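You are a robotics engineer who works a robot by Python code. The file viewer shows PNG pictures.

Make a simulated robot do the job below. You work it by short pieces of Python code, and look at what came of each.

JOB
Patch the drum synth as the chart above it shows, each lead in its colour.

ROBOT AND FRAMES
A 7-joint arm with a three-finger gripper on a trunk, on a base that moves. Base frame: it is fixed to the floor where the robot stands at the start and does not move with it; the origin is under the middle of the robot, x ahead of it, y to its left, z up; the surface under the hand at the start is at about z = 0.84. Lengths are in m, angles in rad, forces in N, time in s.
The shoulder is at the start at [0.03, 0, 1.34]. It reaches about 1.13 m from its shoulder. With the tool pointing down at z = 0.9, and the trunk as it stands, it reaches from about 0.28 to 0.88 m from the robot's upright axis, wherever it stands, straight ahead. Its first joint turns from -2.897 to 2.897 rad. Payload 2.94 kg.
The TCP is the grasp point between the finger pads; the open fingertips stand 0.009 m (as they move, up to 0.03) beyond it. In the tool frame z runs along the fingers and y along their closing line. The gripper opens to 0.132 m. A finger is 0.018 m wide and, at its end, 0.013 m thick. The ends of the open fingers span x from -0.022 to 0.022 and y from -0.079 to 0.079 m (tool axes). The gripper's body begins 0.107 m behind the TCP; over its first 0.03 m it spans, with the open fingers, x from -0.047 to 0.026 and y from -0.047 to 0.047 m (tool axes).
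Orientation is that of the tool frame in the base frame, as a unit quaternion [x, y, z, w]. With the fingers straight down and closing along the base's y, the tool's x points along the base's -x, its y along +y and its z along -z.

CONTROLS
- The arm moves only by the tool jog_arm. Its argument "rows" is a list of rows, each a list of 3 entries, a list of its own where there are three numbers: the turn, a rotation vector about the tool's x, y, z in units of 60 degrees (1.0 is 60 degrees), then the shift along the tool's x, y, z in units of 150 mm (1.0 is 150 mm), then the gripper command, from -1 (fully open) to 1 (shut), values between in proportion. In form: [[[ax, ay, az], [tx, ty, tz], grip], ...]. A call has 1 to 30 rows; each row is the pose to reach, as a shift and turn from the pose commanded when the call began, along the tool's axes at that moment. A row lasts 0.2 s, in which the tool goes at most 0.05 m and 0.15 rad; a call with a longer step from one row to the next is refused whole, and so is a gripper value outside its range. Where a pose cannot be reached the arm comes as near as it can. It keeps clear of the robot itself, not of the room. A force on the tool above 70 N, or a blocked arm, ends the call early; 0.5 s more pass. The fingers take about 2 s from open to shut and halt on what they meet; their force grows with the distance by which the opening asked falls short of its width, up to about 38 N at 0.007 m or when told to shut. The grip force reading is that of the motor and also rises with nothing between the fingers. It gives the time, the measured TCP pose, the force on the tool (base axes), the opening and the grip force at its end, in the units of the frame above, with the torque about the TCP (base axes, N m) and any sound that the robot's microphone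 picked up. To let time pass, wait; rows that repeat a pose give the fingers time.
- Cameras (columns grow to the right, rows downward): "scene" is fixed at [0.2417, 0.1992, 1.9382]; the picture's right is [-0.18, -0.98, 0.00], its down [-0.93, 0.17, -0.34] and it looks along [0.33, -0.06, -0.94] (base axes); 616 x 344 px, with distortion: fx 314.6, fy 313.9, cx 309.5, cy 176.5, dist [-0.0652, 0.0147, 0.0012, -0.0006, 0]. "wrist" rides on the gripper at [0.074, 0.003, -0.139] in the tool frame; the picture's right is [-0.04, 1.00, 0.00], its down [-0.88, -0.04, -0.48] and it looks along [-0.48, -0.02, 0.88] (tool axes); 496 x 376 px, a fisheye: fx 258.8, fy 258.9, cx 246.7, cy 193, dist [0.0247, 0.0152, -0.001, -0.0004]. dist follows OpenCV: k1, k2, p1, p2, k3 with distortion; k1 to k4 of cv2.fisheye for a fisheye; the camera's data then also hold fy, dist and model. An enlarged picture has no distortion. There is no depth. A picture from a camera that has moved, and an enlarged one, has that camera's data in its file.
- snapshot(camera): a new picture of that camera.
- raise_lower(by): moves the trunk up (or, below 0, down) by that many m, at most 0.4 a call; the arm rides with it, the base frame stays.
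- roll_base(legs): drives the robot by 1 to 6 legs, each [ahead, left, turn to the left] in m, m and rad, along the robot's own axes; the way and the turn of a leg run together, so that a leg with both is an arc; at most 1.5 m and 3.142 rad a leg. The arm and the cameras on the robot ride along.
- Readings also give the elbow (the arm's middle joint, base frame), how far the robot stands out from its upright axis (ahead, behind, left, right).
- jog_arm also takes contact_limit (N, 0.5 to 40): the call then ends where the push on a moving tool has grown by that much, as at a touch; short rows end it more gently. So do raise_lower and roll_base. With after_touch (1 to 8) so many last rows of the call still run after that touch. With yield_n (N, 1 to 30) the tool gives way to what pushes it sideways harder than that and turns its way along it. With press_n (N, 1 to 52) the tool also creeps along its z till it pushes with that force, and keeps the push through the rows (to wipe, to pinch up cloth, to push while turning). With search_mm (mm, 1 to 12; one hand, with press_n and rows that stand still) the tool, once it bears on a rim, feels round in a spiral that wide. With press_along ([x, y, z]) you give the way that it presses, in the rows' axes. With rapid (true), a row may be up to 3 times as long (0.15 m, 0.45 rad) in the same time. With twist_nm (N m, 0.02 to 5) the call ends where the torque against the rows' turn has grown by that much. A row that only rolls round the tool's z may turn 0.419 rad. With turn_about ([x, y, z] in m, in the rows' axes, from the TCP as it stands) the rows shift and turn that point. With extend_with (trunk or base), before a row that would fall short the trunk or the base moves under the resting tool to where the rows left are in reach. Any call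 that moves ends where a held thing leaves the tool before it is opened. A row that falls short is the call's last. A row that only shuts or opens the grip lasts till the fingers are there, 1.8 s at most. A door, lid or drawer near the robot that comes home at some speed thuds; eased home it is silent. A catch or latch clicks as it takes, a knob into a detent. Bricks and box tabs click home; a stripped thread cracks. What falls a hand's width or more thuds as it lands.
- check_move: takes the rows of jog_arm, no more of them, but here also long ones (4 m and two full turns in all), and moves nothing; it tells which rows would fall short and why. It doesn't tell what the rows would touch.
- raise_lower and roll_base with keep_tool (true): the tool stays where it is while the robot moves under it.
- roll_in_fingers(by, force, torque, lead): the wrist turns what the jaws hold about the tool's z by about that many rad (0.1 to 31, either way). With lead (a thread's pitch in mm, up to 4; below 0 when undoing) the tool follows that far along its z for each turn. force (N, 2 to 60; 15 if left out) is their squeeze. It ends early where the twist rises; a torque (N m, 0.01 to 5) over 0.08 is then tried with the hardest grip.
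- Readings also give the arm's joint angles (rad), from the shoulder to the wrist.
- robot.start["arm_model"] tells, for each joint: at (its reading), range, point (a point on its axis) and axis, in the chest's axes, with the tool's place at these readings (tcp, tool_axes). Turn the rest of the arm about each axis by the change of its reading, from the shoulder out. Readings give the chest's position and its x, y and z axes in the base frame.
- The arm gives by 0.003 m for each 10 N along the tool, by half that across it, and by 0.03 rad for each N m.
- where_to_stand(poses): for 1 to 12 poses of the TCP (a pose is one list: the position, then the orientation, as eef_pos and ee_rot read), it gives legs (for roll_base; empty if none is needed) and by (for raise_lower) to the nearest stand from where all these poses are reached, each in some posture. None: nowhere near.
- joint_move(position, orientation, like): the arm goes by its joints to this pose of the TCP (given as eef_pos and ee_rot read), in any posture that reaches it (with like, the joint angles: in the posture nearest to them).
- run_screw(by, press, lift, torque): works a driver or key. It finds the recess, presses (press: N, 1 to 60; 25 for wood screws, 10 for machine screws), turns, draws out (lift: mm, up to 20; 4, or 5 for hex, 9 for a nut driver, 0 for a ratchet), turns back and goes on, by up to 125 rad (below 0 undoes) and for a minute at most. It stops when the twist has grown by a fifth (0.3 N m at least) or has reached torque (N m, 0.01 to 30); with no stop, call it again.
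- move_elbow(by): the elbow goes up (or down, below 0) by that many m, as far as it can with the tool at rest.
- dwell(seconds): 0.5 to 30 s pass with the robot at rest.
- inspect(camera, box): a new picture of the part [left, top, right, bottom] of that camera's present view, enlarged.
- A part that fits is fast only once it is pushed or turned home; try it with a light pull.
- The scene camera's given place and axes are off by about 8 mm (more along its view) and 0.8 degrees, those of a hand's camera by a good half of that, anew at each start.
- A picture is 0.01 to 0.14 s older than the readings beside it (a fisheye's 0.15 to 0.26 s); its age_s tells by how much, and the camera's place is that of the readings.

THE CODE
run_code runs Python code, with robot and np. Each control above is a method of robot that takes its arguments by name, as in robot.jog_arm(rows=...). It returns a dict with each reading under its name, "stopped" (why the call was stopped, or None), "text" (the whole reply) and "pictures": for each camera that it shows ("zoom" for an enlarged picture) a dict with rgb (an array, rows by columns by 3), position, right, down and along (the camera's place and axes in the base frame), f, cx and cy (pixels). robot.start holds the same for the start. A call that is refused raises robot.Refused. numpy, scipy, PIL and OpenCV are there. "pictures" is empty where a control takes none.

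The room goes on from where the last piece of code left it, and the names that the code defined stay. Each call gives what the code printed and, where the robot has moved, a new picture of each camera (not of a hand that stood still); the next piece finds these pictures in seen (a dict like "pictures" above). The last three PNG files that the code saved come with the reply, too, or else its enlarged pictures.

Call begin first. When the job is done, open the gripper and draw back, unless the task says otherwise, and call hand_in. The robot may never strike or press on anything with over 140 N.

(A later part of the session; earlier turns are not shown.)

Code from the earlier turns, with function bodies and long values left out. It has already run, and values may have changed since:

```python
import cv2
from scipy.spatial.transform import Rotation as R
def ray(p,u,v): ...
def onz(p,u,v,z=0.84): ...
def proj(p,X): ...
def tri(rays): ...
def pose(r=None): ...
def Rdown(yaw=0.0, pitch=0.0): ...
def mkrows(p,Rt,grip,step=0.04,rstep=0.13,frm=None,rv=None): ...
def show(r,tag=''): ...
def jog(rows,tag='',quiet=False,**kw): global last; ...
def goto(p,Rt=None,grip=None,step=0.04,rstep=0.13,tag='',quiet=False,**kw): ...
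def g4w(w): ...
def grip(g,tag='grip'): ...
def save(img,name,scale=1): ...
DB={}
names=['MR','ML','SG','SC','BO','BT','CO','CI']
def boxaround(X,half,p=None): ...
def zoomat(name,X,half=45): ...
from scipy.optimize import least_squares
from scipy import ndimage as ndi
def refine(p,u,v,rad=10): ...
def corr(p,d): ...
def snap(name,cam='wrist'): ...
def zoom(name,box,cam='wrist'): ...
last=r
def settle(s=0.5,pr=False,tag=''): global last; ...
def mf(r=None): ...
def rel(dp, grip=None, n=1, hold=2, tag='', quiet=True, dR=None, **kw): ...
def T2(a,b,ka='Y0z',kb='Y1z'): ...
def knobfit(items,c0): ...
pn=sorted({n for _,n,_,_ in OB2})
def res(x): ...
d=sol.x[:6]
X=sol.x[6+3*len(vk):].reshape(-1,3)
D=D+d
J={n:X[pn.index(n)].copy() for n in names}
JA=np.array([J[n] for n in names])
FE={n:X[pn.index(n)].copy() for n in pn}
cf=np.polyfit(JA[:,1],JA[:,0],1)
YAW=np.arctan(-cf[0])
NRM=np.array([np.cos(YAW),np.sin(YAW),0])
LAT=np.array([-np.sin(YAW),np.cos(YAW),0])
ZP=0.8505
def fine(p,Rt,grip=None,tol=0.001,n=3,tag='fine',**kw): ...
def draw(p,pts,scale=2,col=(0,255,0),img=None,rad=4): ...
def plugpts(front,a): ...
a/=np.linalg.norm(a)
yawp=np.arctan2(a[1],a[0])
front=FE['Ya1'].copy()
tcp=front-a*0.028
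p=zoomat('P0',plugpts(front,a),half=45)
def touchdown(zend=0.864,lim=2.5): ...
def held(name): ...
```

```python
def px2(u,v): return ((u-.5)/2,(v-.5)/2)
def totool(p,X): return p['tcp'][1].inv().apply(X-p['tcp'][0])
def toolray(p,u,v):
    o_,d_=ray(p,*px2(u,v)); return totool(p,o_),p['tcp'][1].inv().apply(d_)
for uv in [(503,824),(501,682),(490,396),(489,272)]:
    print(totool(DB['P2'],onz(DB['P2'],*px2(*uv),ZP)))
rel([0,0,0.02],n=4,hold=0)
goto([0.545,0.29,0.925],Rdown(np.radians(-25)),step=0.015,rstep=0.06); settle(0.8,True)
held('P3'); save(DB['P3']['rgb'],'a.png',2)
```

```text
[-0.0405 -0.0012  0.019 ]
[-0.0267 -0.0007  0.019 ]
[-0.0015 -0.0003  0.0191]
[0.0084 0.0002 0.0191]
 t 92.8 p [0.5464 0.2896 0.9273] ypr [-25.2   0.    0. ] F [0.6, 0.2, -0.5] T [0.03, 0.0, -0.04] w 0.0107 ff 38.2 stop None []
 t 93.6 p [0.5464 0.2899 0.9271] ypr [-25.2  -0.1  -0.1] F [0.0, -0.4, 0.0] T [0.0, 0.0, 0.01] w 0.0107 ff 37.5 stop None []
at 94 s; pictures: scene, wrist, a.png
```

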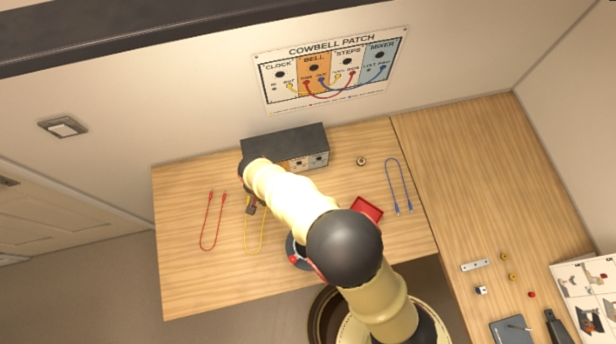

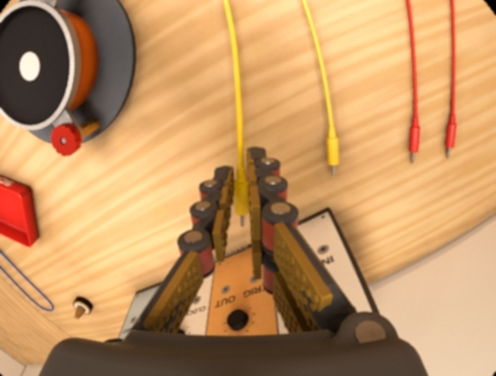

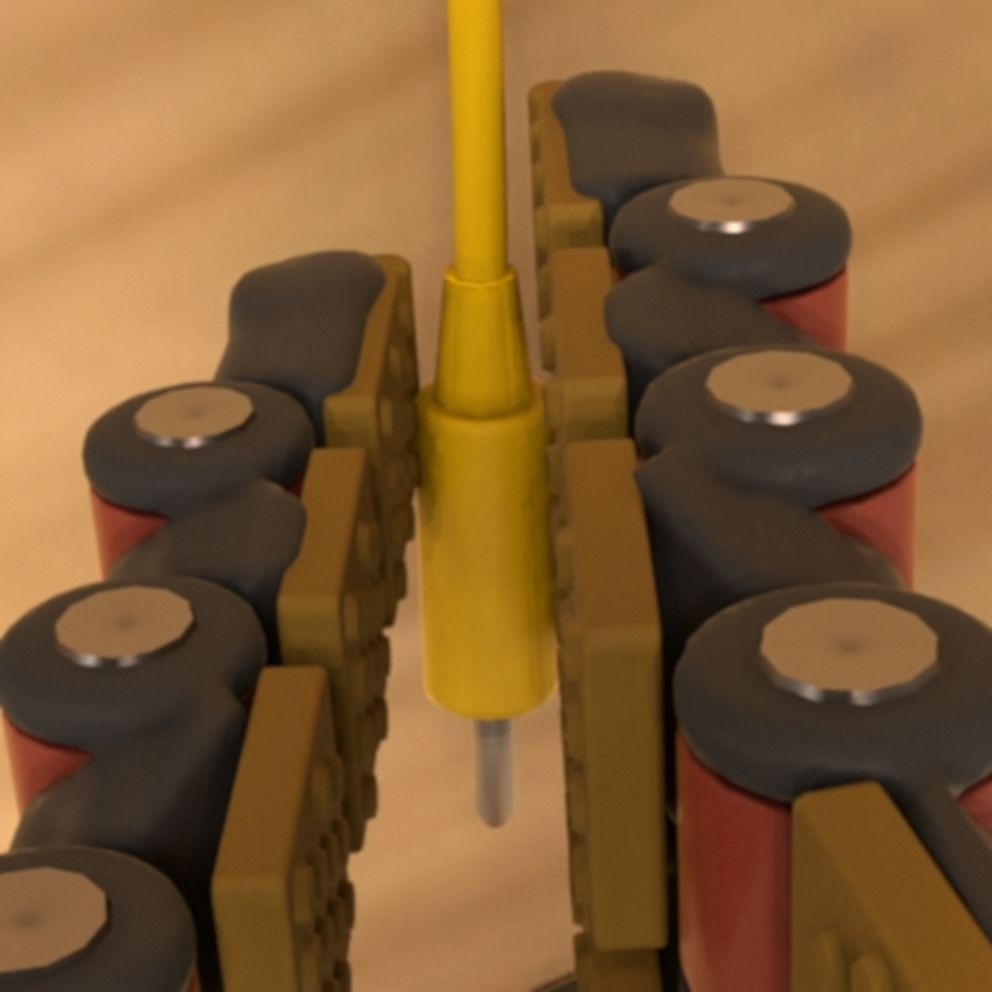

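```python
TIP=np.array([-0.0405,-0.0012,0.019]); DY=np.radians(1.6)
def prepose(n,off,up=0):
    Rt=Rdown(YAW+DY); return J[n]-NRM*off+np.array([0,0,up])-Rt.apply(TIP),Rt
def tipnow():
    p0,R0=pose(); return p0+R0.apply(TIP)
def err(n):
    e=tipnow()-J[n]; return np.array([e@NRM,e@LAT,e[2]])*1000
HB=[197,165,287,255]
def look(n,name='L',box=HB):
    p=zoom(name,box)
    t=tipnow(); tp=t+NRM*((J[n]-t)@NRM)
    im=draw(p,[J[n]],col=(0,255,0),rad=6); im=draw(p,[t],col=(255,0,255),img=im); im=draw(p,[tp],col=(0,255,255),img=im)
    save(im,name+'.png'); print('err n,l,z mm',err(n),'jack px',proj(p,J[n])*2+.5,'tip px',proj(p,t)*2+.5)
    return p
p,Rt=prepose('SC',0.03,0.02); goto(p,Rt,step=0.015,rstep=0.06)
p,Rt=prepose('SC',0.008); fine(p,Rt,step=0.01)
look('SC')
```

```text
t 95.9 p [0.581  0.176  0.9386] ypr [ 4.8 -0.4 -0.2] F [0.0, -0.2, 0.5] T [-0.05, 0.03, -0.03] w 0.0107 ff 38.0 stop None []
fine t 100.9 p [0.6045 0.1764 0.9192] ypr [ 4.7  0.  -0.3] F [-0.4, -0.2, 0.0] T [0.0, 0.0, 0.01] w 0.0107 ff 38.1 stop None []
err n,l,z mm [-6.026  -1.1229  0.5216] jack px [[520.0268 751.275 ]] tip px [[502.8135 687.6001]]
at 101 s; pictures: scene, wrist, L.png
```

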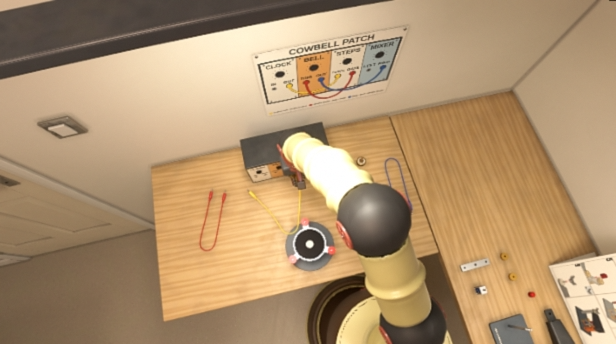

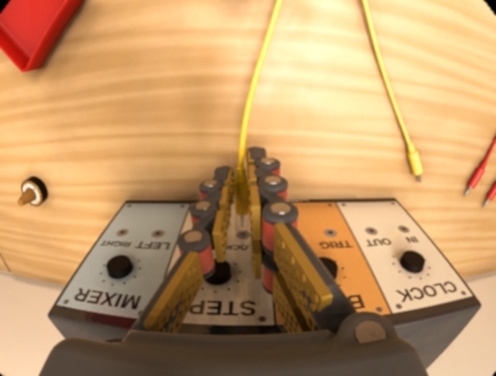

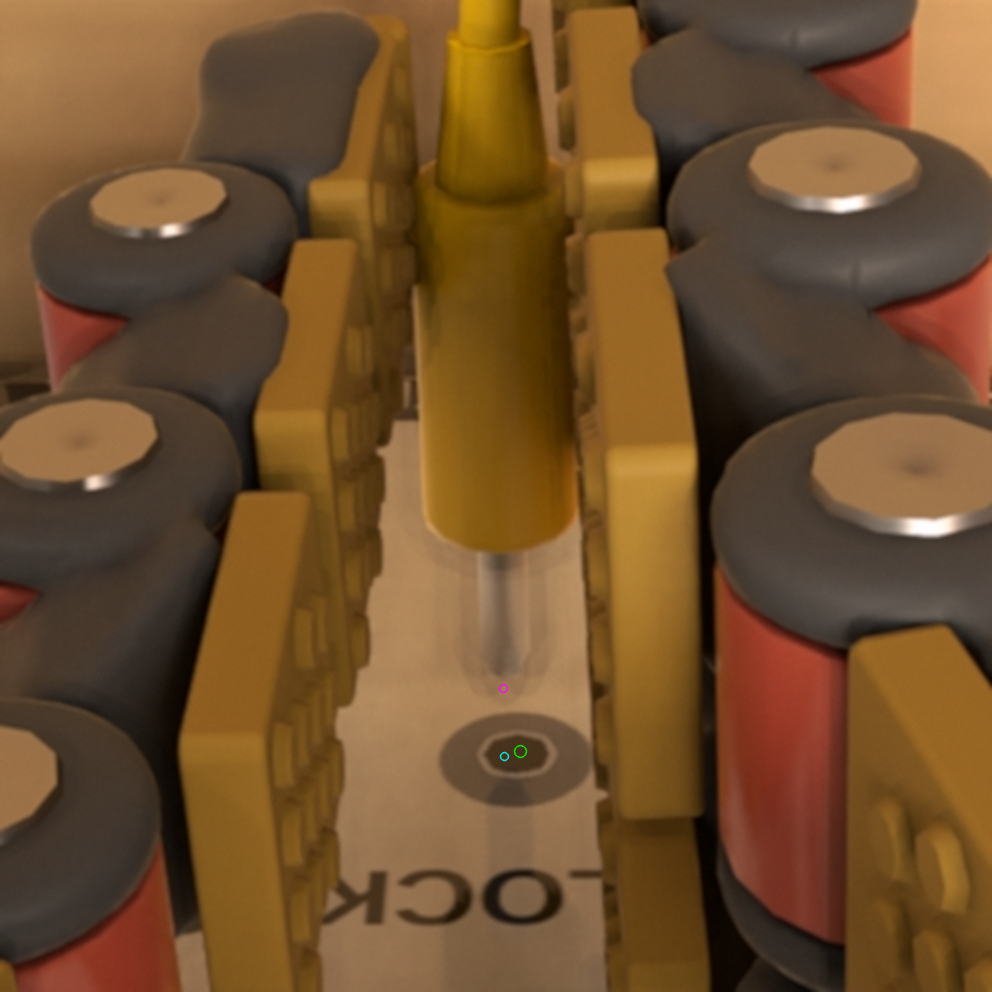

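```python
def retool(p,q,uv):
    o_,d_=toolray(p,*uv); X_=o_+d_*(0.019-o_[2])/d_[2]
    return proj(q,q['tcp'][0]+q['tcp'][1].apply(X_))[0]*2+.5
print(retool(DB['P3'],DB['L'],(490,718)),retool(DB['P3'],DB['L'],(494,826)),retool(DB['P3'],DB['L'],(481,283)))
def mv(n=0,l=0,z=0,hold=2,steps=None,**kw):
    d=(NRM*n+LAT*l+np.array([0,0,z]))/1000
    return rel(d,n=steps or max(1,int(np.ceil(np.linalg.norm(d)/0.002))),hold=hold,**kw)
mv(3,0.9,-0.2); settle(0.6,True)
HB2=[218,195,268,245]
look('SC',box=HB2)
```

```text
[492.9132 571.4785] [497.6477 695.7769] [482.0586  70.7725]
 t 106.1 p [0.6062 0.178  0.9183] ypr [ 4.7  0.  -0.3] F [0.4, 0.6, 0.3] T [0.01, 0.04, -0.02] w 0.0107 ff 38.1 stop None []
err n,l,z mm [-4.2448  0.3862 -0.3784] jack px [[489.216  678.5867]] tip px [[494.9093 609.9327]]
at 106 s; pictures: scene, wrist, L.png
```

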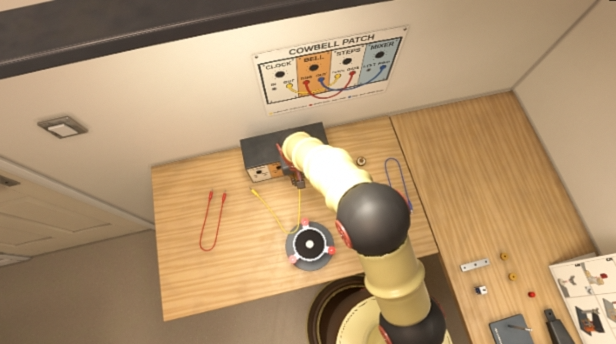

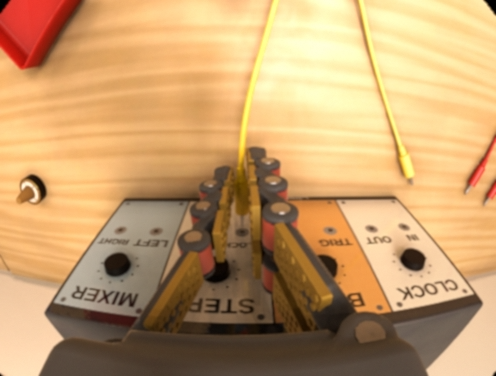

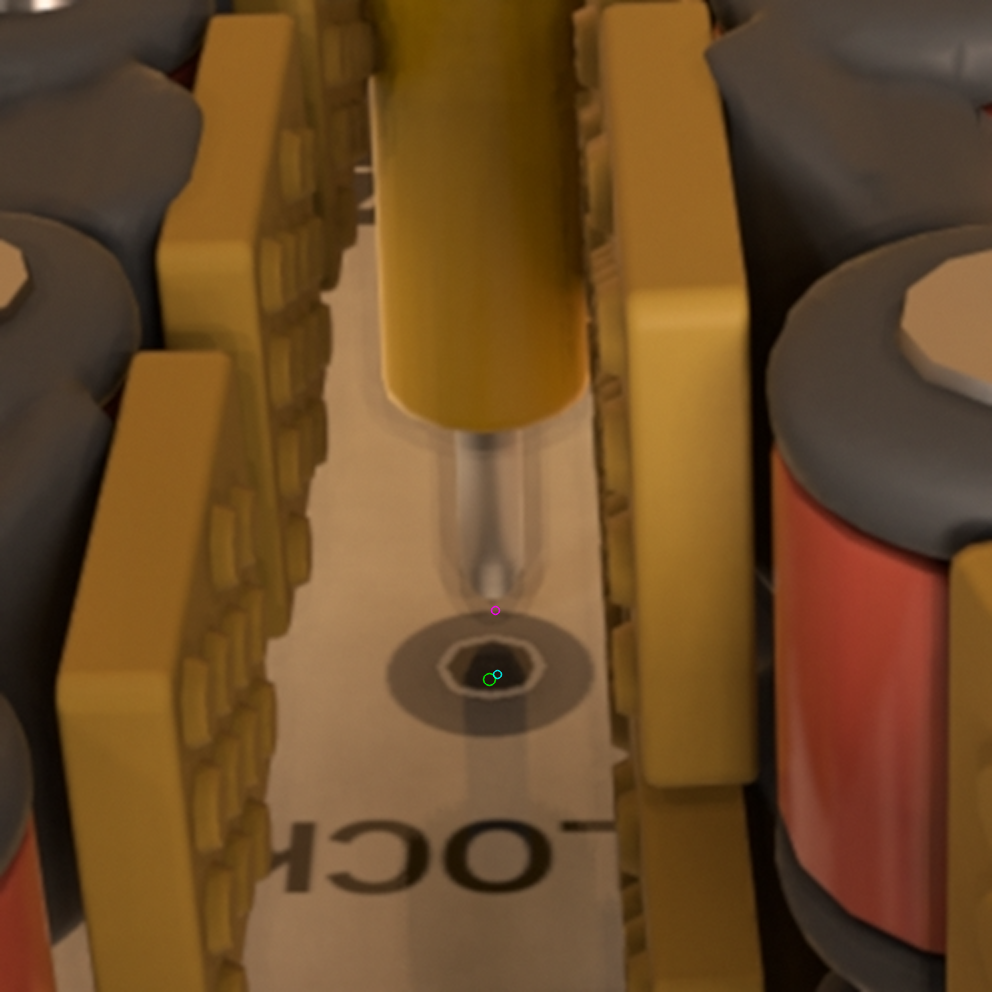

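```python
def cam(p): return np.array(p['position']),np.stack([p['right'],p['down'],p['along']],1)
# constant mount from all stored corrected pictures
ks=['P0','P1','P2','P3','L']
for k in ks:
    c,Rc=cam(DB[k]); print(k,totool(DB[k],c),(DB[k]['tcp'][1].inv()*R.from_matrix(Rc)).as_rotvec())
r=mv(10,0,0,hold=0,steps=14,contact_limit=4); settle(0.5,True); print(mf(),last['text'].split('\n')[-3:])
look('SC',box=HB2)
```

```text
P0 [ 0.0755  0.0069 -0.1431] [-0.3787 -0.3962  1.5751]
P1 [ 0.0746  0.008  -0.1432] [-0.3804 -0.395   1.5753]
P2 [ 0.076   0.007  -0.1427] [-0.3802 -0.3978  1.5761]
P3 [ 0.0753  0.0068 -0.1431] [-0.3773 -0.3974  1.5755]
L [ 0.0764  0.0065 -0.1421] [-0.3815 -0.3957  1.5785]
 t 111.5 p [0.61   0.1788 0.9182] ypr [ 4.7  0.  -0.3] F [-1.6, 0.4, 0.8] T [0.0, 0.04, 0.02] w 0.0107 ff 37.9 stop stopped in row 7: the force on the tool changed by as much as was asked; the commanded pose now lies on the row's line, as far along as the tool got []
 t 112.1 p [0.6101 0.1788 0.9182] ypr [ 4.7  0.2 -0.3] F [-2.6, 1.0, -0.1] T [-0.02, 0.06, 0.01] w 0.0107 ff 37.5 stop None []
[-2.68 -0.13  0.24] ['stands out: [0.672, 0.27, 0.277, 0.27]', 'chest position: [0.0049, 0.0026, 1.1458]', 'chest axes: [[1.0, 0.0, -0.0047], [0.0, 1.0, -0.0024], [0.0047, 0.0024, 1.0]]']
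err n,l,z mm [-0.3847  0.9819 -0.6403] jack px [[473.7051 614.5966]] tip px [[492.2738 601.4862]]
at 112 s; pictures: scene, wrist, L.png
```

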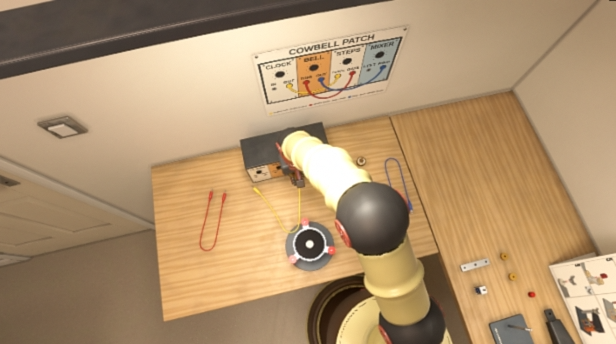

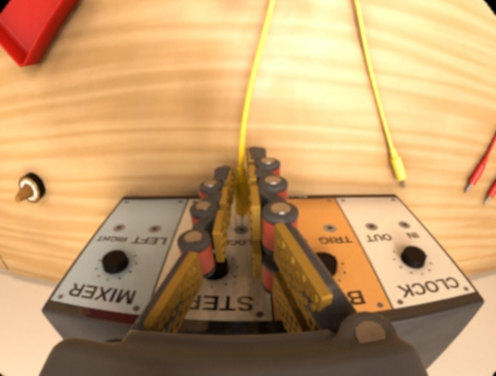

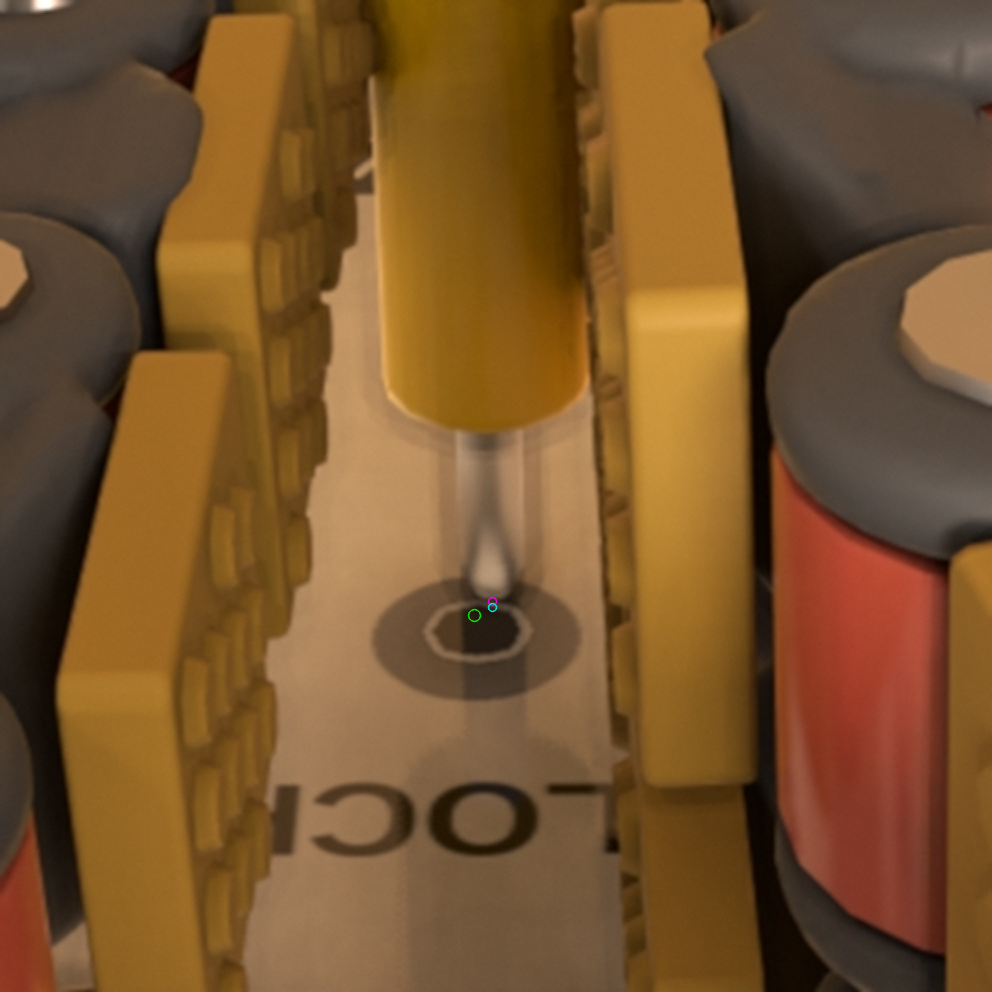

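```python
def findblob(p,X,maxd=14):
    uv=proj(p,X)[0]; H,Wd=p['rgb'].shape[:2]
    if not(15<uv[0]<Wd-15 and 15<uv[1]<H-15): return None
    g=ndi.gaussian_filter(p['rgb'].astype(float).mean(2),1.5)
    u0,v0=int(uv[0]),int(uv[1]); a,b=max(0,v0-maxd),max(0,u0-maxd)
    w=g[a:v0+maxd+1,b:u0+maxd+1]; iv,iu=np.unravel_index(w.argmin(),w.shape)
    return refine(p,iu+b,iv+a,12)
def locate(use,verbose=True,boxes=([100,190,190,280],[310,190,420,280])):
    obs=[]
    for i,b in enumerate(boxes):
        p=zoom('_loc%d'%i,b)
        for n in use:
            uv=findblob(p,FE[n],9)
            if uv is not None: obs.append((p,n,uv))
    p0=obs[0][0]
    def mod(p,x):
        q=dict(p); q['position']=p0['position']+x[:3]; Rm=R.from_rotvec(x[3:]).as_matrix()
        for k in('right','down','along'): q[k]=Rm@p0[k]
        return q
    def f(x): return np.r_[np.concatenate([(proj(mod(p,x),FE[n])[0]-uv)/0.4 for p,n,uv in obs]),x[:3]/0.0015,x[3:]/0.002]
    s=least_squares(f,np.zeros(6),x_scale=0.001,loss='soft_l1')
    if verbose: print('loc shift mm',s.x[:3]*1000,'rot',s.x[3:],{n:(s.fun[2*i:2*i+2]*0.4).round(1).tolist() for i,(p,n,uv) in enumerate(obs)})
    return lambda p: mod(p,s.x)
M=locate(['MR','ML','BT','CO','CI','s0','s1','s6','s7'])
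q=M(DB['L']); print('jack pred',proj(q,J['SC'])*2+.5)
def onpanel(q,u,v,off=0):
    o_,d_=ray(q,*px2(u,v)); t=((J['SC']-NRM*off-o_)@NRM)/(d_@NRM); return o_+d_*t
e=onpanel(q,490,596)-J['SC']; print('tip on panel',e@LAT*1000,e[2]*1000,'dist from cam',np.linalg.norm(onpanel(q,490,596)-q['position']))
X_=onz(DB['P2'],*px2(503,824),ZP); print('dist at grasp',np.linalg.norm(X_-DB['P2']['position']), 'cam z then',DB['P2']['position'][2],DB['P1']['position'][2],'now',q['position'])
save(np.hstack([DB['_loc0']['rgb'],DB['_loc1']['rgb']]),'a.png')
```

```text
loc shift mm [-18.1485  -0.6033 -12.8733] rot [ 0.0043 -0.1073 -0.0019] {'MR': [0.8, -0.4], 'ML': [0.1, -0.7], 's0': [-2.5, 0.8], 's1': [-9.4, 0.5], 'BT': [-0.1, -0.4], 'CO': [-0.1, -0.0], 'CI': [-0.4, -0.1], 's6': [6.0, 1.1], 's7': [3.3, 0.2]}
jack pred [[476.3435 630.1481]]
tip on panel 0.6699866584766481 -2.7499564731076065 dist from cam 0.20225384149119016
dist at grasp 0.19942471612391155 cam z then 1.0125054971482963 1.0118231615499558 now [0.5159 0.1794 1.0475]
at 116 s; pictures: a.png
```

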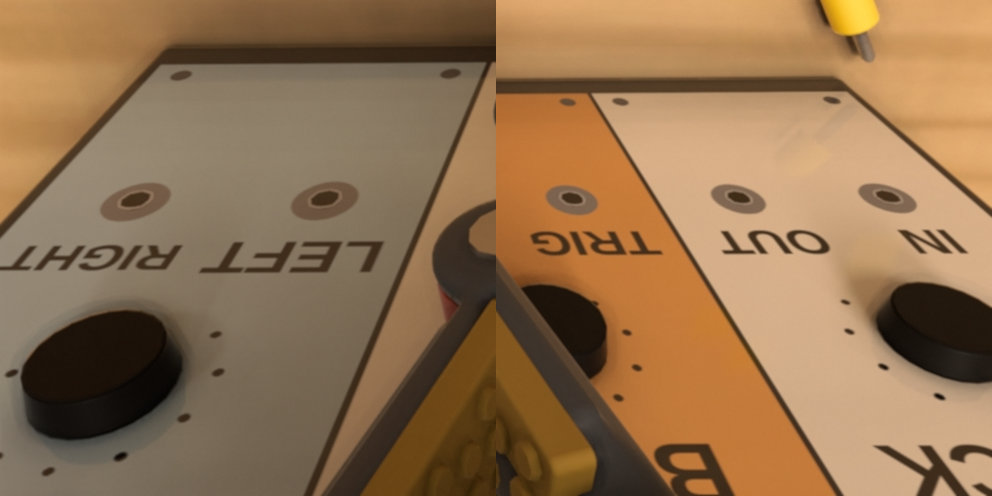

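```python
def findblob(p,X,maxd=14):
    uv=proj(p,X)[0]; H,Wd=p['rgb'].shape[:2]
    if not(15<uv[0]<Wd-15 and 15<uv[1]<H-15): return None
    g=p['rgb'].astype(float).mean(2); s=4.0
    gxx=ndi.gaussian_filter(g,s,order=(0,2));gyy=ndi.gaussian_filter(g,s,order=(2,0));gxy=ndi.gaussian_filter(g,s,order=(1,1))
    det=(gxx*gyy-gxy**2)*(gxx>0)
    u0,v0=int(uv[0]),int(uv[1]); a,b=max(0,v0-maxd),max(0,u0-maxd)
    w=det[a:v0+maxd+1,b:u0+maxd+1]; iv,iu=np.unravel_index(w.argmax(),w.shape)
    u,v=refine(p,iu+b,iv+a,20 if X[2]>0.88 else 12)
    if np.hypot(u-iu-b,v-iv-a)>6: return None
    return u,v
M=locate(['MR','ML','BT','CO','CI','s0','s1','s5','s6','s7'])
q=M(DB['L']); print('jack pred',proj(q,J['SC'])*2+.5)
e=onpanel(q,490,596)-J['SC']; print('tip on panel',e@LAT*1000,e[2]*1000,'dist from cam',np.linalg.norm(onpanel(q,490,596)-q['position']),q['position'])
o_,d_=ray(q,*px2(490,598)); e=o_+d_*0.1994-J['SC']; print('tip at grasp distance',e@NRM*1000,e@LAT*1000,e[2]*1000)
```

```text
loc shift mm [-1.502  -0.0024  0.6182] rot [-0.0005  0.0001 -0.0014] {'s0': [0.1, 0.2], 's1': [-0.1, -0.1], 'BT': [0.2, -0.4], 'CO': [0.1, 0.1], 'CI': [-0.0, 0.2], 's5': [-0.1, -0.1], 's6': [-0.1, -0.0], 's7': [-0.1, 0.1]}
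jack pred [[478.3507 631.5255]]
tip on panel 0.5448731339985793 -3.2483776228221517 dist from cam 0.20272815525666227 [0.5325 0.18   1.061 ]
tip at grasp distance -1.8548356202370728 0.6392803311413947 -0.484560201305384
at 119 s; pictures: 176_zoom.png, 177_zoom.png
```

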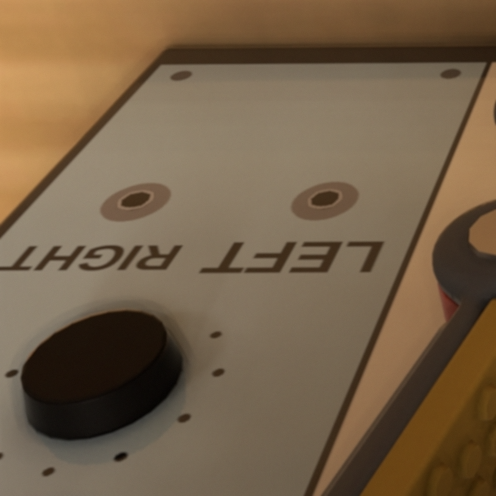

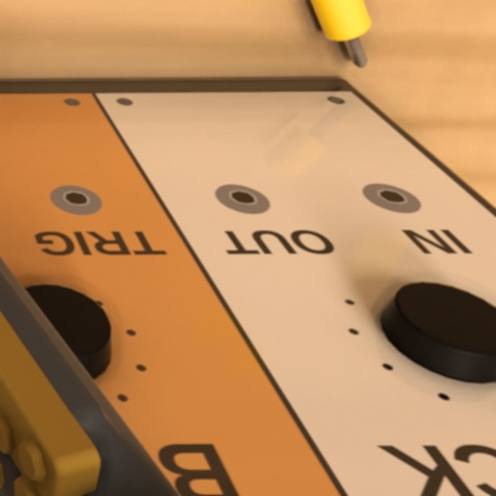

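```python
def tipest(u,v,dist,n,verbose=False,use=('MR','ML','BT','CO','CI','s0','s1','s5','s6','s7')):
    M=locate(use,verbose); q=M(DB['L'])
    o_,d_=ray(q,*px2(u,v)); e=o_+d_*dist-J[n]
    print('tip n,l,z',np.array([e@NRM,e@LAT,e[2]])*1000,'cam',q['position'])
    return q
mv(-2.5,0,0); mv(0,-0.6,0.8); settle(0.5)
look('SC',box=HB2); tipest(490,598,0.1994,'SC'); a0=DB['L']['rgb'].copy()
r=mv(7,0,0,hold=0,steps=14,contact_limit=5); settle(0.5,True); print(mf())
look('SC',box=HB2); tipest(490,598,0.1994,'SC')
save(np.hstack([a0,DB['L']['rgb']]),'L.png',2)
```

```text
err n,l,z mm [-3.8453  0.3653  1.0216] jack px [[509.2932 646.9222]] tip px [[514.5587 599.7965]]
tip n,l,z [-3.5613  0.0869  1.0141] cam [0.5306 0.1793 1.0623]
 t 128.4 p [0.6086 0.1775 0.9183] ypr [ 4.7  0.2 -0.3] F [-2.5, -0.9, -0.5] T [-0.05, 0.06, 0.01] w 0.0107 ff 37.9 stop stopped in row 11: the force on the tool changed by as much as was asked; the commanded pose now lies on the row's line, as far along as the tool got []
 t 129.0 p [0.6085 0.1776 0.9185] ypr [ 4.7  0.1 -0.3] F [-1.6, -0.3, -0.6] T [0.01, 0.09, -0.03] w 0.0107 ff 37.5 stop None []
[-1.6  -0.31 -0.03]
err n,l,z mm [-2.0069 -0.1331 -0.2594] jack px [[501.5128 625.3964]] tip px [[498.3841 591.9151]]
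tip n,l,z [-1.7371 -0.0236  0.7632] cam [0.5324 0.1793 1.0621]
at 130 s; pictures: scene, wrist, L.png
```

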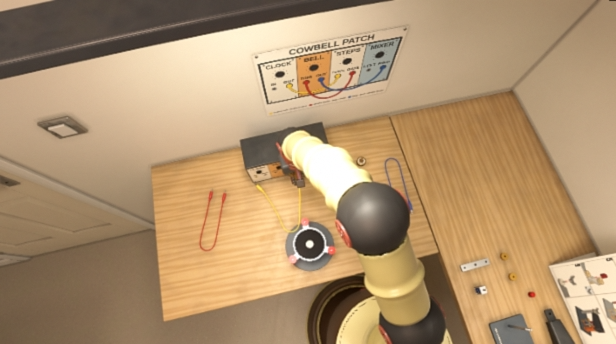

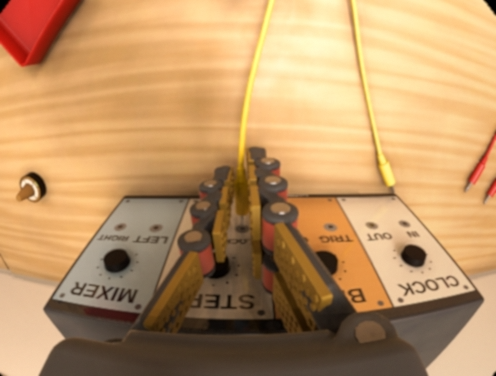

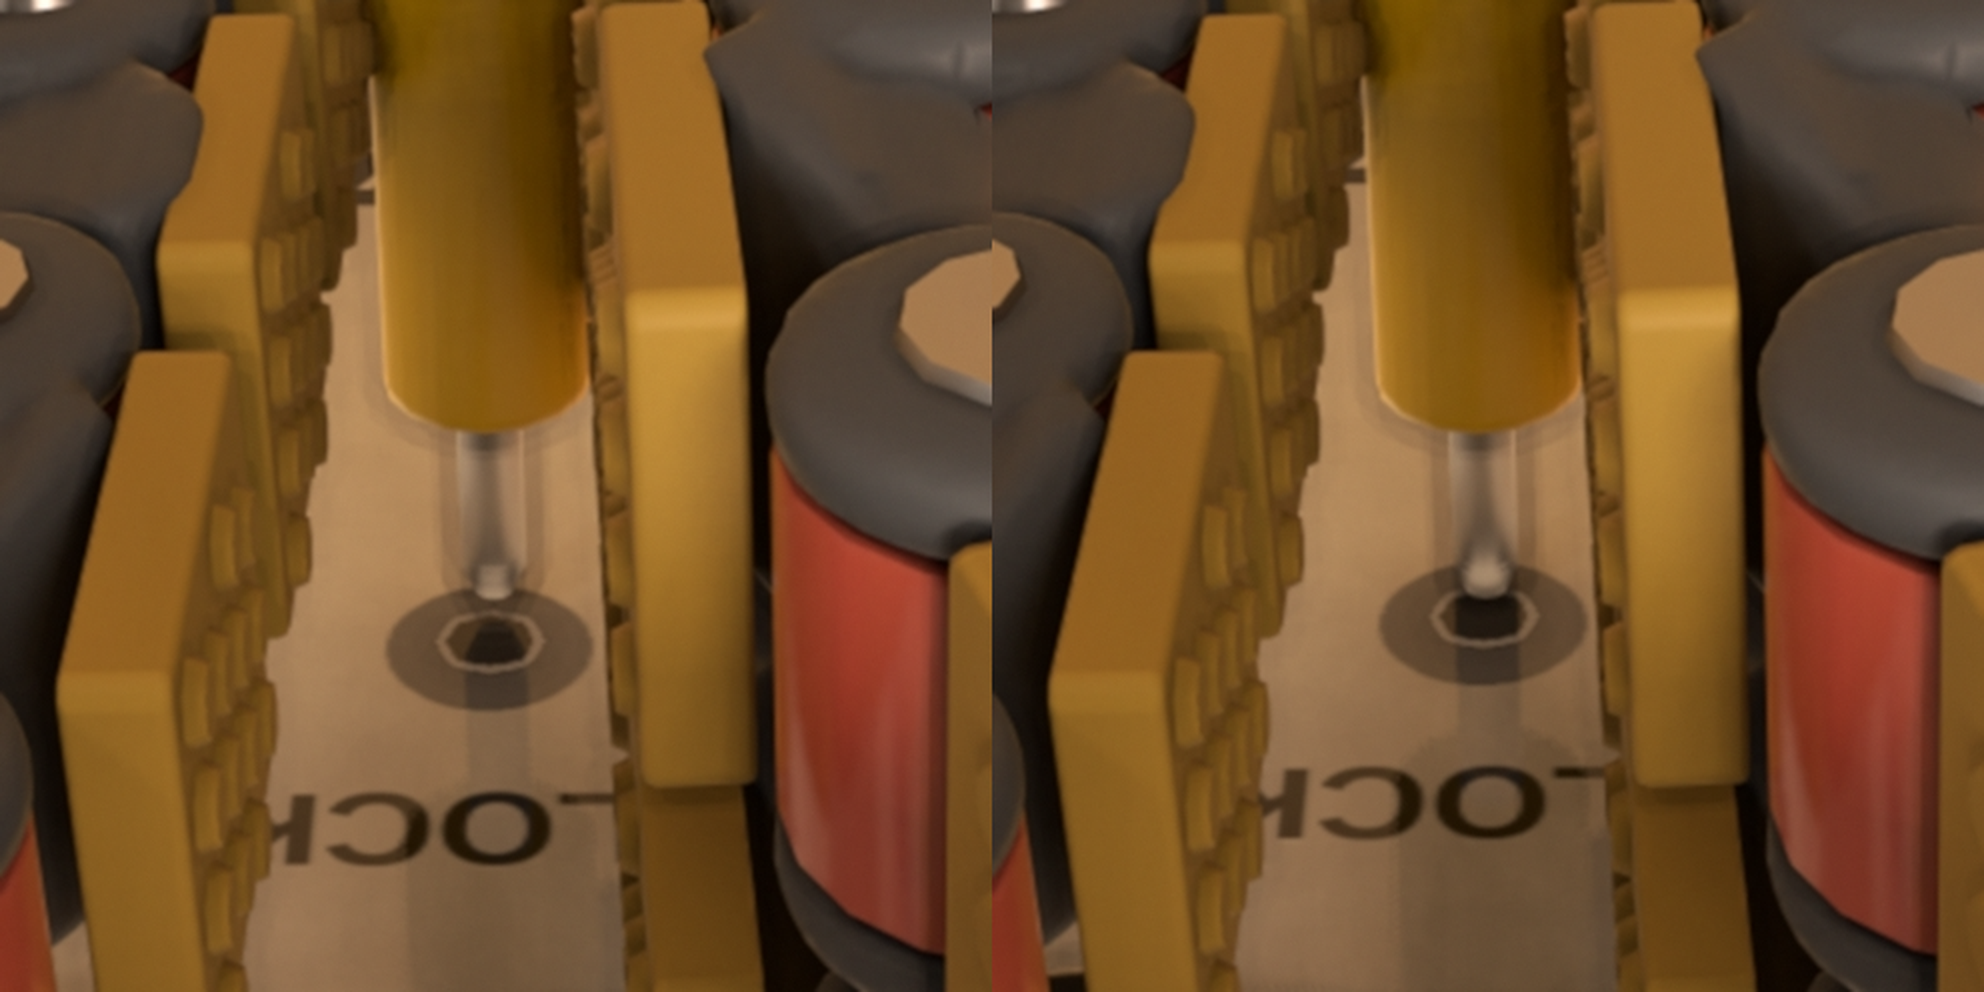

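```python
mv(-2.0,0,0); mv(0,0,1.9); settle(0.5)
look('SC',box=HB2); tipest(490,596,0.2027,'SC'); a0=DB['L']['rgb'].copy()
r=mv(7,0,0,hold=0,steps=14,contact_limit=5); settle(0.5,True); print(mf())
look('SC',box=HB2); tipest(490,596,0.2027,'SC')
save(np.hstack([a0,DB['L']['rgb']]),'L.png',2)
```

```text
err n,l,z mm [-2.2423  0.3816  2.7216] jack px [[505.2622 621.1558]] tip px [[510.6874 617.268 ]]
tip n,l,z [-1.4823 -0.0364 -0.1244] cam [0.5307 0.1796 1.0638]
 t 136.4 p [0.6141 0.1785 0.9215] ypr [ 4.8  0.2 -0.2] F [-4.1, 1.8, 0.6] T [0.04, 0.04, 0.05] w 0.0107 ff 37.3 stop None []
[-4.06  0.73  0.8 ]
err n,l,z mm [3.5946 0.5925 2.6602] jack px [[496.7595 500.992 ]] tip px [[507.95   584.9221]]
tip n,l,z [ 4.5832 -0.1874  0.1881] cam [0.5373 0.1792 1.0646]
at 136 s; pictures: scene, wrist, L.png
```

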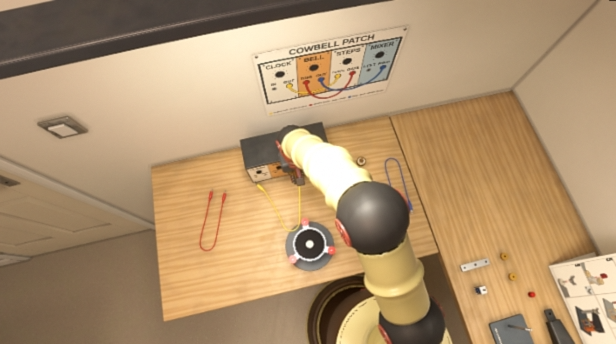

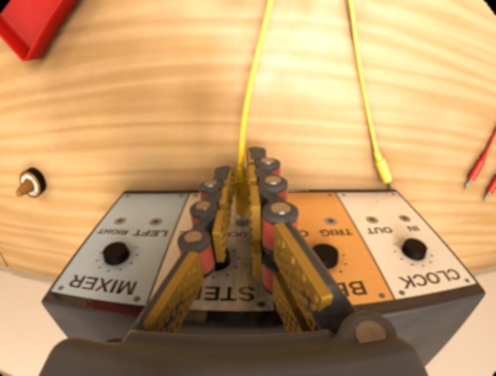

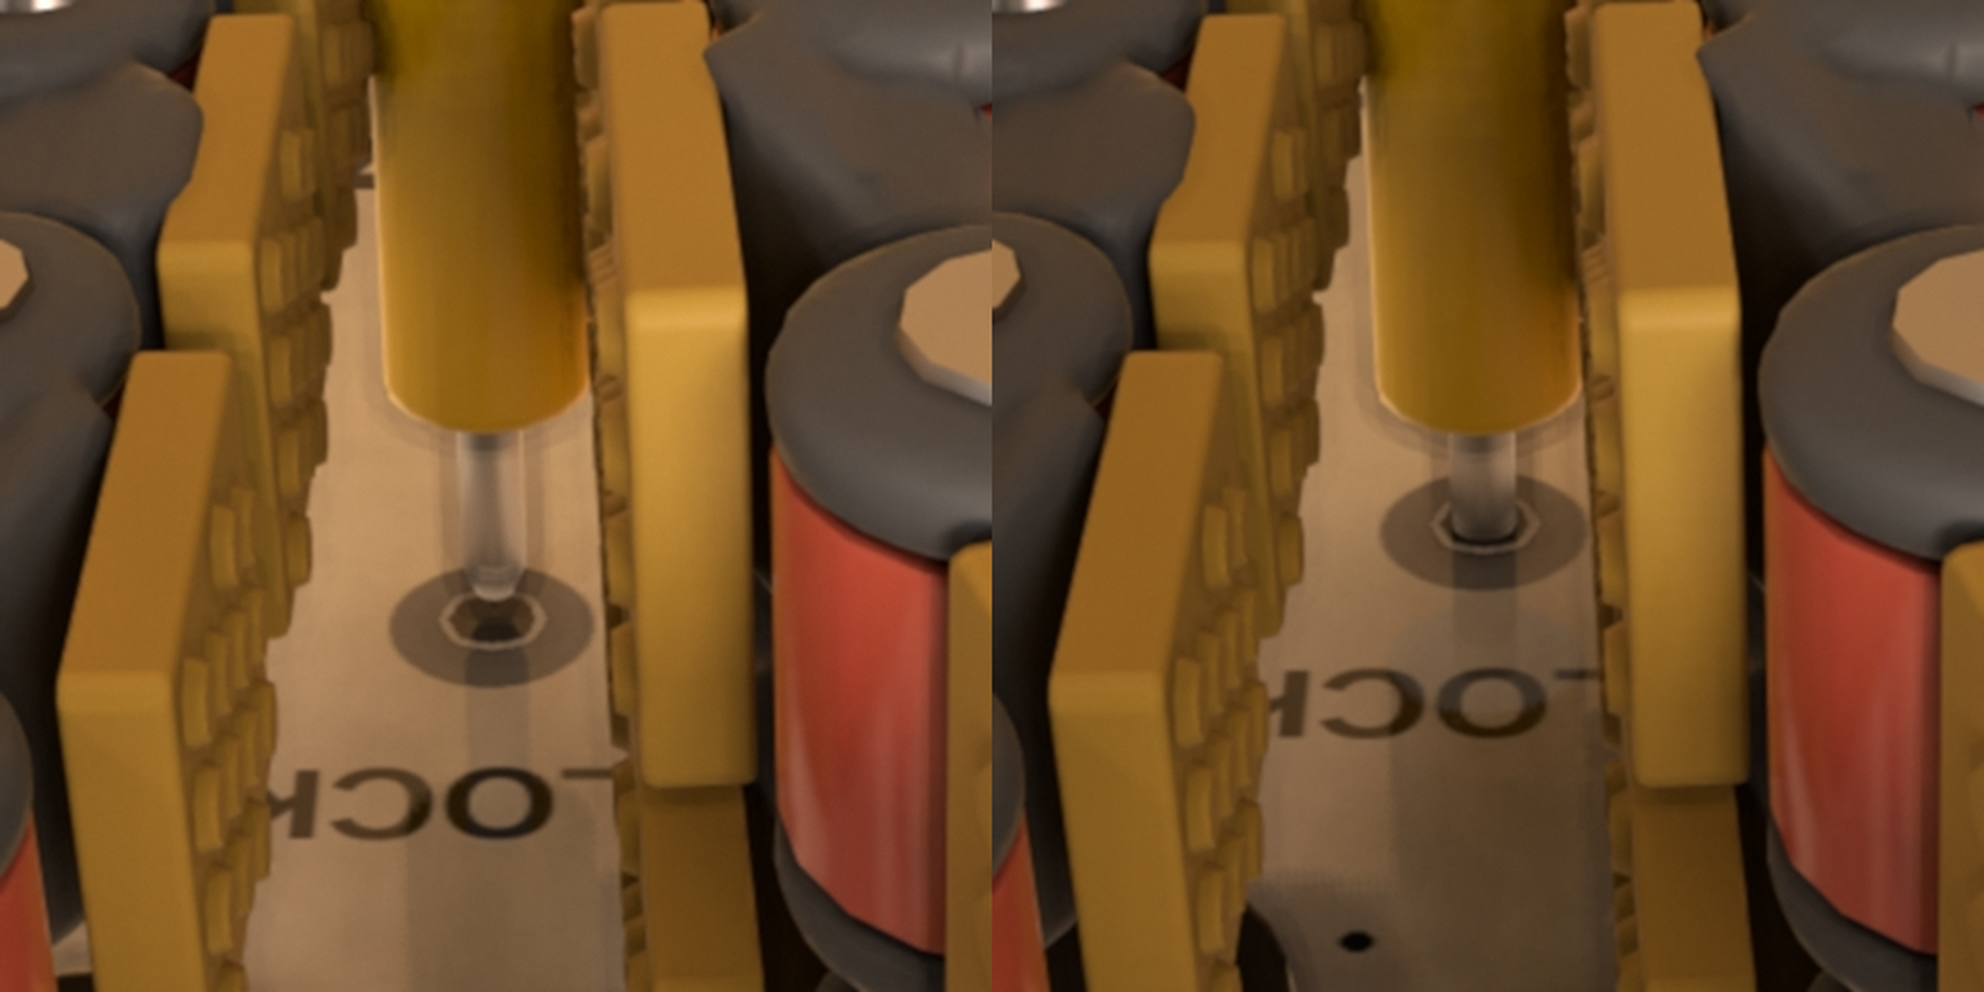

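```python
def sounds(r): return [l for l in r['text'].split('\n') if ':' not in l or l.split(':')[0] not in ('t','eef_pos','ee_rot','force','mean force','wrist_torque','gripper_width','finger_force','joint angles','elbow',"joints allow a turn about the tool's z of",'trunk travel left (down, up)','robot x, y, heading','stands out','chest position','chest axes')]
def push(n,steps,d=1.0,fmax=18):
    for i in range(steps):
        mv(d,0,0,hold=3); f=mf()
        print(i,err(n).round(1),'F',np.round([f@NRM,f@LAT,f[2]],1),sounds(last))
        if -(f@NRM)>fmax or abs(f@LAT)>8 or abs(f[2])>8 or last['stopped']: break
push('SC',12)
look('SC',box=HB2); tipest(490,596,0.2027,'SC')
```

```text
0 [3.6 0.6 2.7] F [-3.9  1.   1.3] []
1 [ 5.7 -0.7  3.3] F [-2.9  0.1  0.9] []
2 [ 5.9 -0.7  3.2] F [-3.1 -0.4  1.9] []
3 [ 6.2 -0.8  3.3] F [-4.4  0.4  1.1] []
4 [ 6.8 -0.2  2.5] F [-6.8 -0.4  3.5] []
5 [ 7.1 -0.2  2.1] F [-8.  -0.6  3.6] []
6 [ 8.  -0.6  1.5] F [-9.4 -0.6  2.6] []
7 [ 8.3 -0.6  1.5] F [-10.7  -0.4   2.7] []
8 [8.  0.1 1.3] F [-12.5   0.1   3.2] []
9 [12.   0.2  2.7] F [-9.2 -1.4  2. ] ['heard: snap']
10 [12.   0.2  2.7] F [-9.  -1.5  1.6] []
11 [12.9  0.8  1.9] F [-10.9  -2.8   3.6] []
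err n,l,z mm [12.8509  0.7679  1.8977] jack px [[469.9225 392.6739]] tip px [[489.1656 615.9137]]
tip n,l,z [14.6821  0.5292 -1.7568] cam [0.548  0.1814 1.0631]
at 147 s; pictures: scene, wrist, L.png
```

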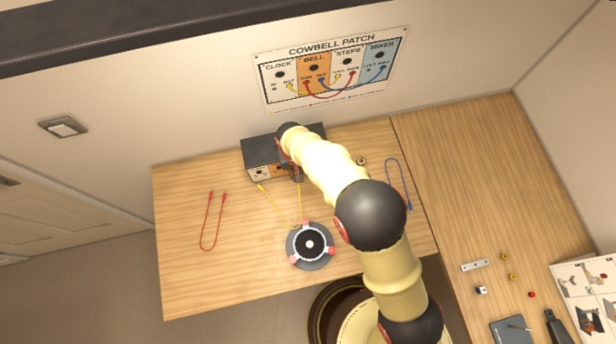

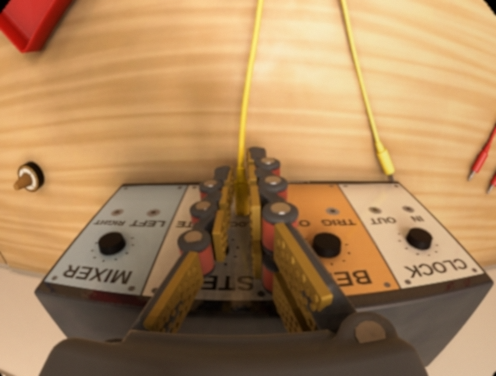

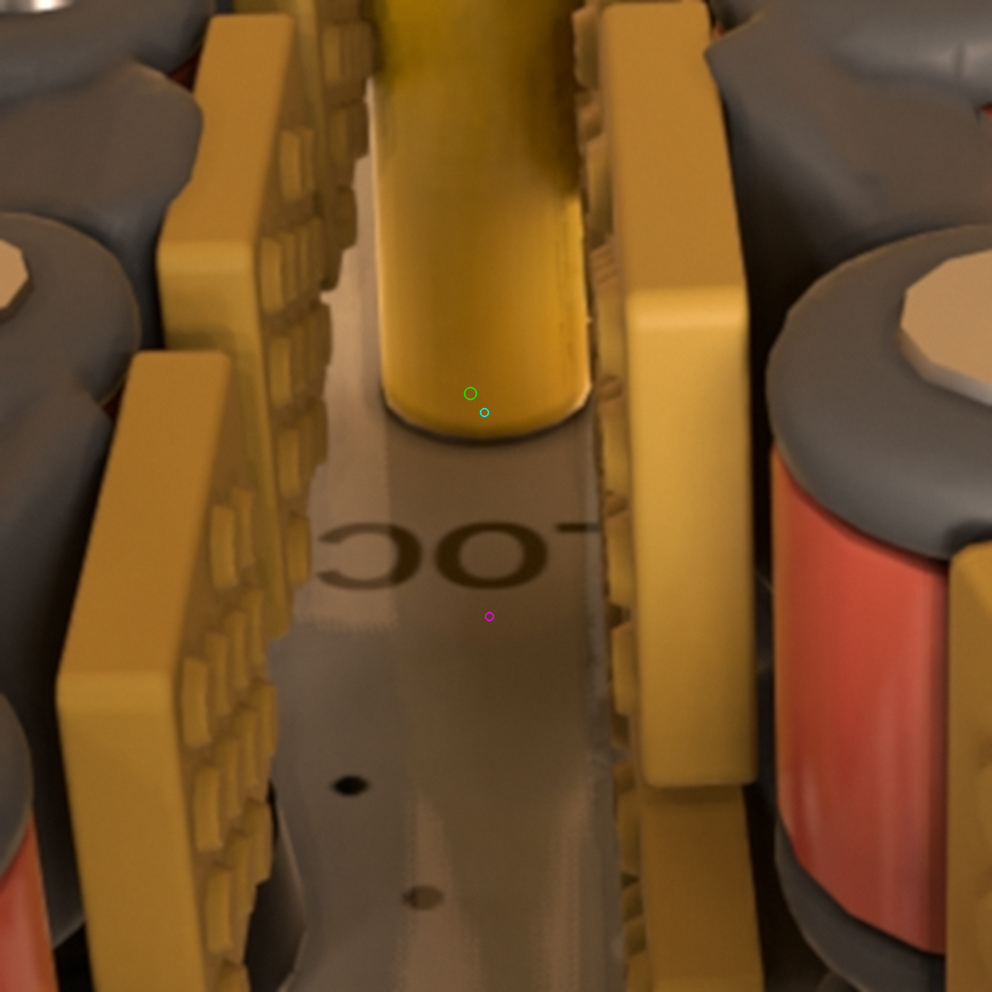

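```python
def relax():
    for i in range(6):
        f=mf(); fn,fl,fz=f@NRM,f@LAT,f[2]
        if abs(fn)<2.5 and abs(fl)<2 and abs(fz)<2: break
        mv(np.clip(fn*0.2,-1.5,1.5),np.clip(fl*0.15,-.6,.6),np.clip(fz*0.2,-.6,.6),hold=3); print('relax',np.round([mf()@NRM,mf()@LAT,mf()[2]],1),sounds(last))
def release():
    grip(g4w(0.019)); 
    mv(-3,0,0,hold=0); rel(-NRM*0.004+np.array([0,0,0.03]),n=6,hold=0,contact_limit=5)
    if not last['stopped']: rel(-NRM*0.02+np.array([0,0,0.03]),n=3,hold=1)
relax(); release(); grip(g4w(0.09)); settle(0.5,True)
p=snap('R1'); zoomat('R1z',[J['SC'],J['SC']-NRM*0.05],half=50); 
M=locate(['MR','ML','SG','BO','BT','CO','CI','s0','s1','s5','s6','s7'],boxes=([120,170,230,280],[260,170,400,280]))
save(DB['R1z']['rgb'],'a.png',1.5)
zoom('S1',[190,150,340,270],'scene'); save(DB['S1']['rgb'],'b.png',1.5)
```

```text
relax [-8.4 -1.8  1.8] []
relax [-3.5 -0.2 -1.2] []
relax [-0.5 -0.4 -0.8] []
grip t 151.1 p [0.6232 0.1792 0.921 ] ypr [ 5.2  0.2 -0.2] F [-1.1, 0.3, 0.2] T [0.01, 0.0, 0.0] w 0.0192 ff 0.0 stop None []
grip t 156.3 p [0.5943 0.1769 0.9818] ypr [ 4.9  0.  -0.2] F [-0.8, -0.3, -1.0] T [0.02, 0.02, -0.02] w 0.0899 ff 0.0 stop None []
 t 156.8 p [0.5943 0.1769 0.9818] ypr [ 4.9  0.  -0.2] F [-0.2, -1.0, 0.4] T [0.04, -0.01, 0.03] w 0.0899 ff 0.0 stop None []
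loc shift mm [-1.2163  1.2556 -0.0473] rot [-0.0009 -0.0006  0.0002] {'SG': [0.3, -1.2], 's1': [-0.5, 0.5], 'BO': [0.1, 0.1]}
at 157 s; pictures: scene, wrist, a.png, b.png
```

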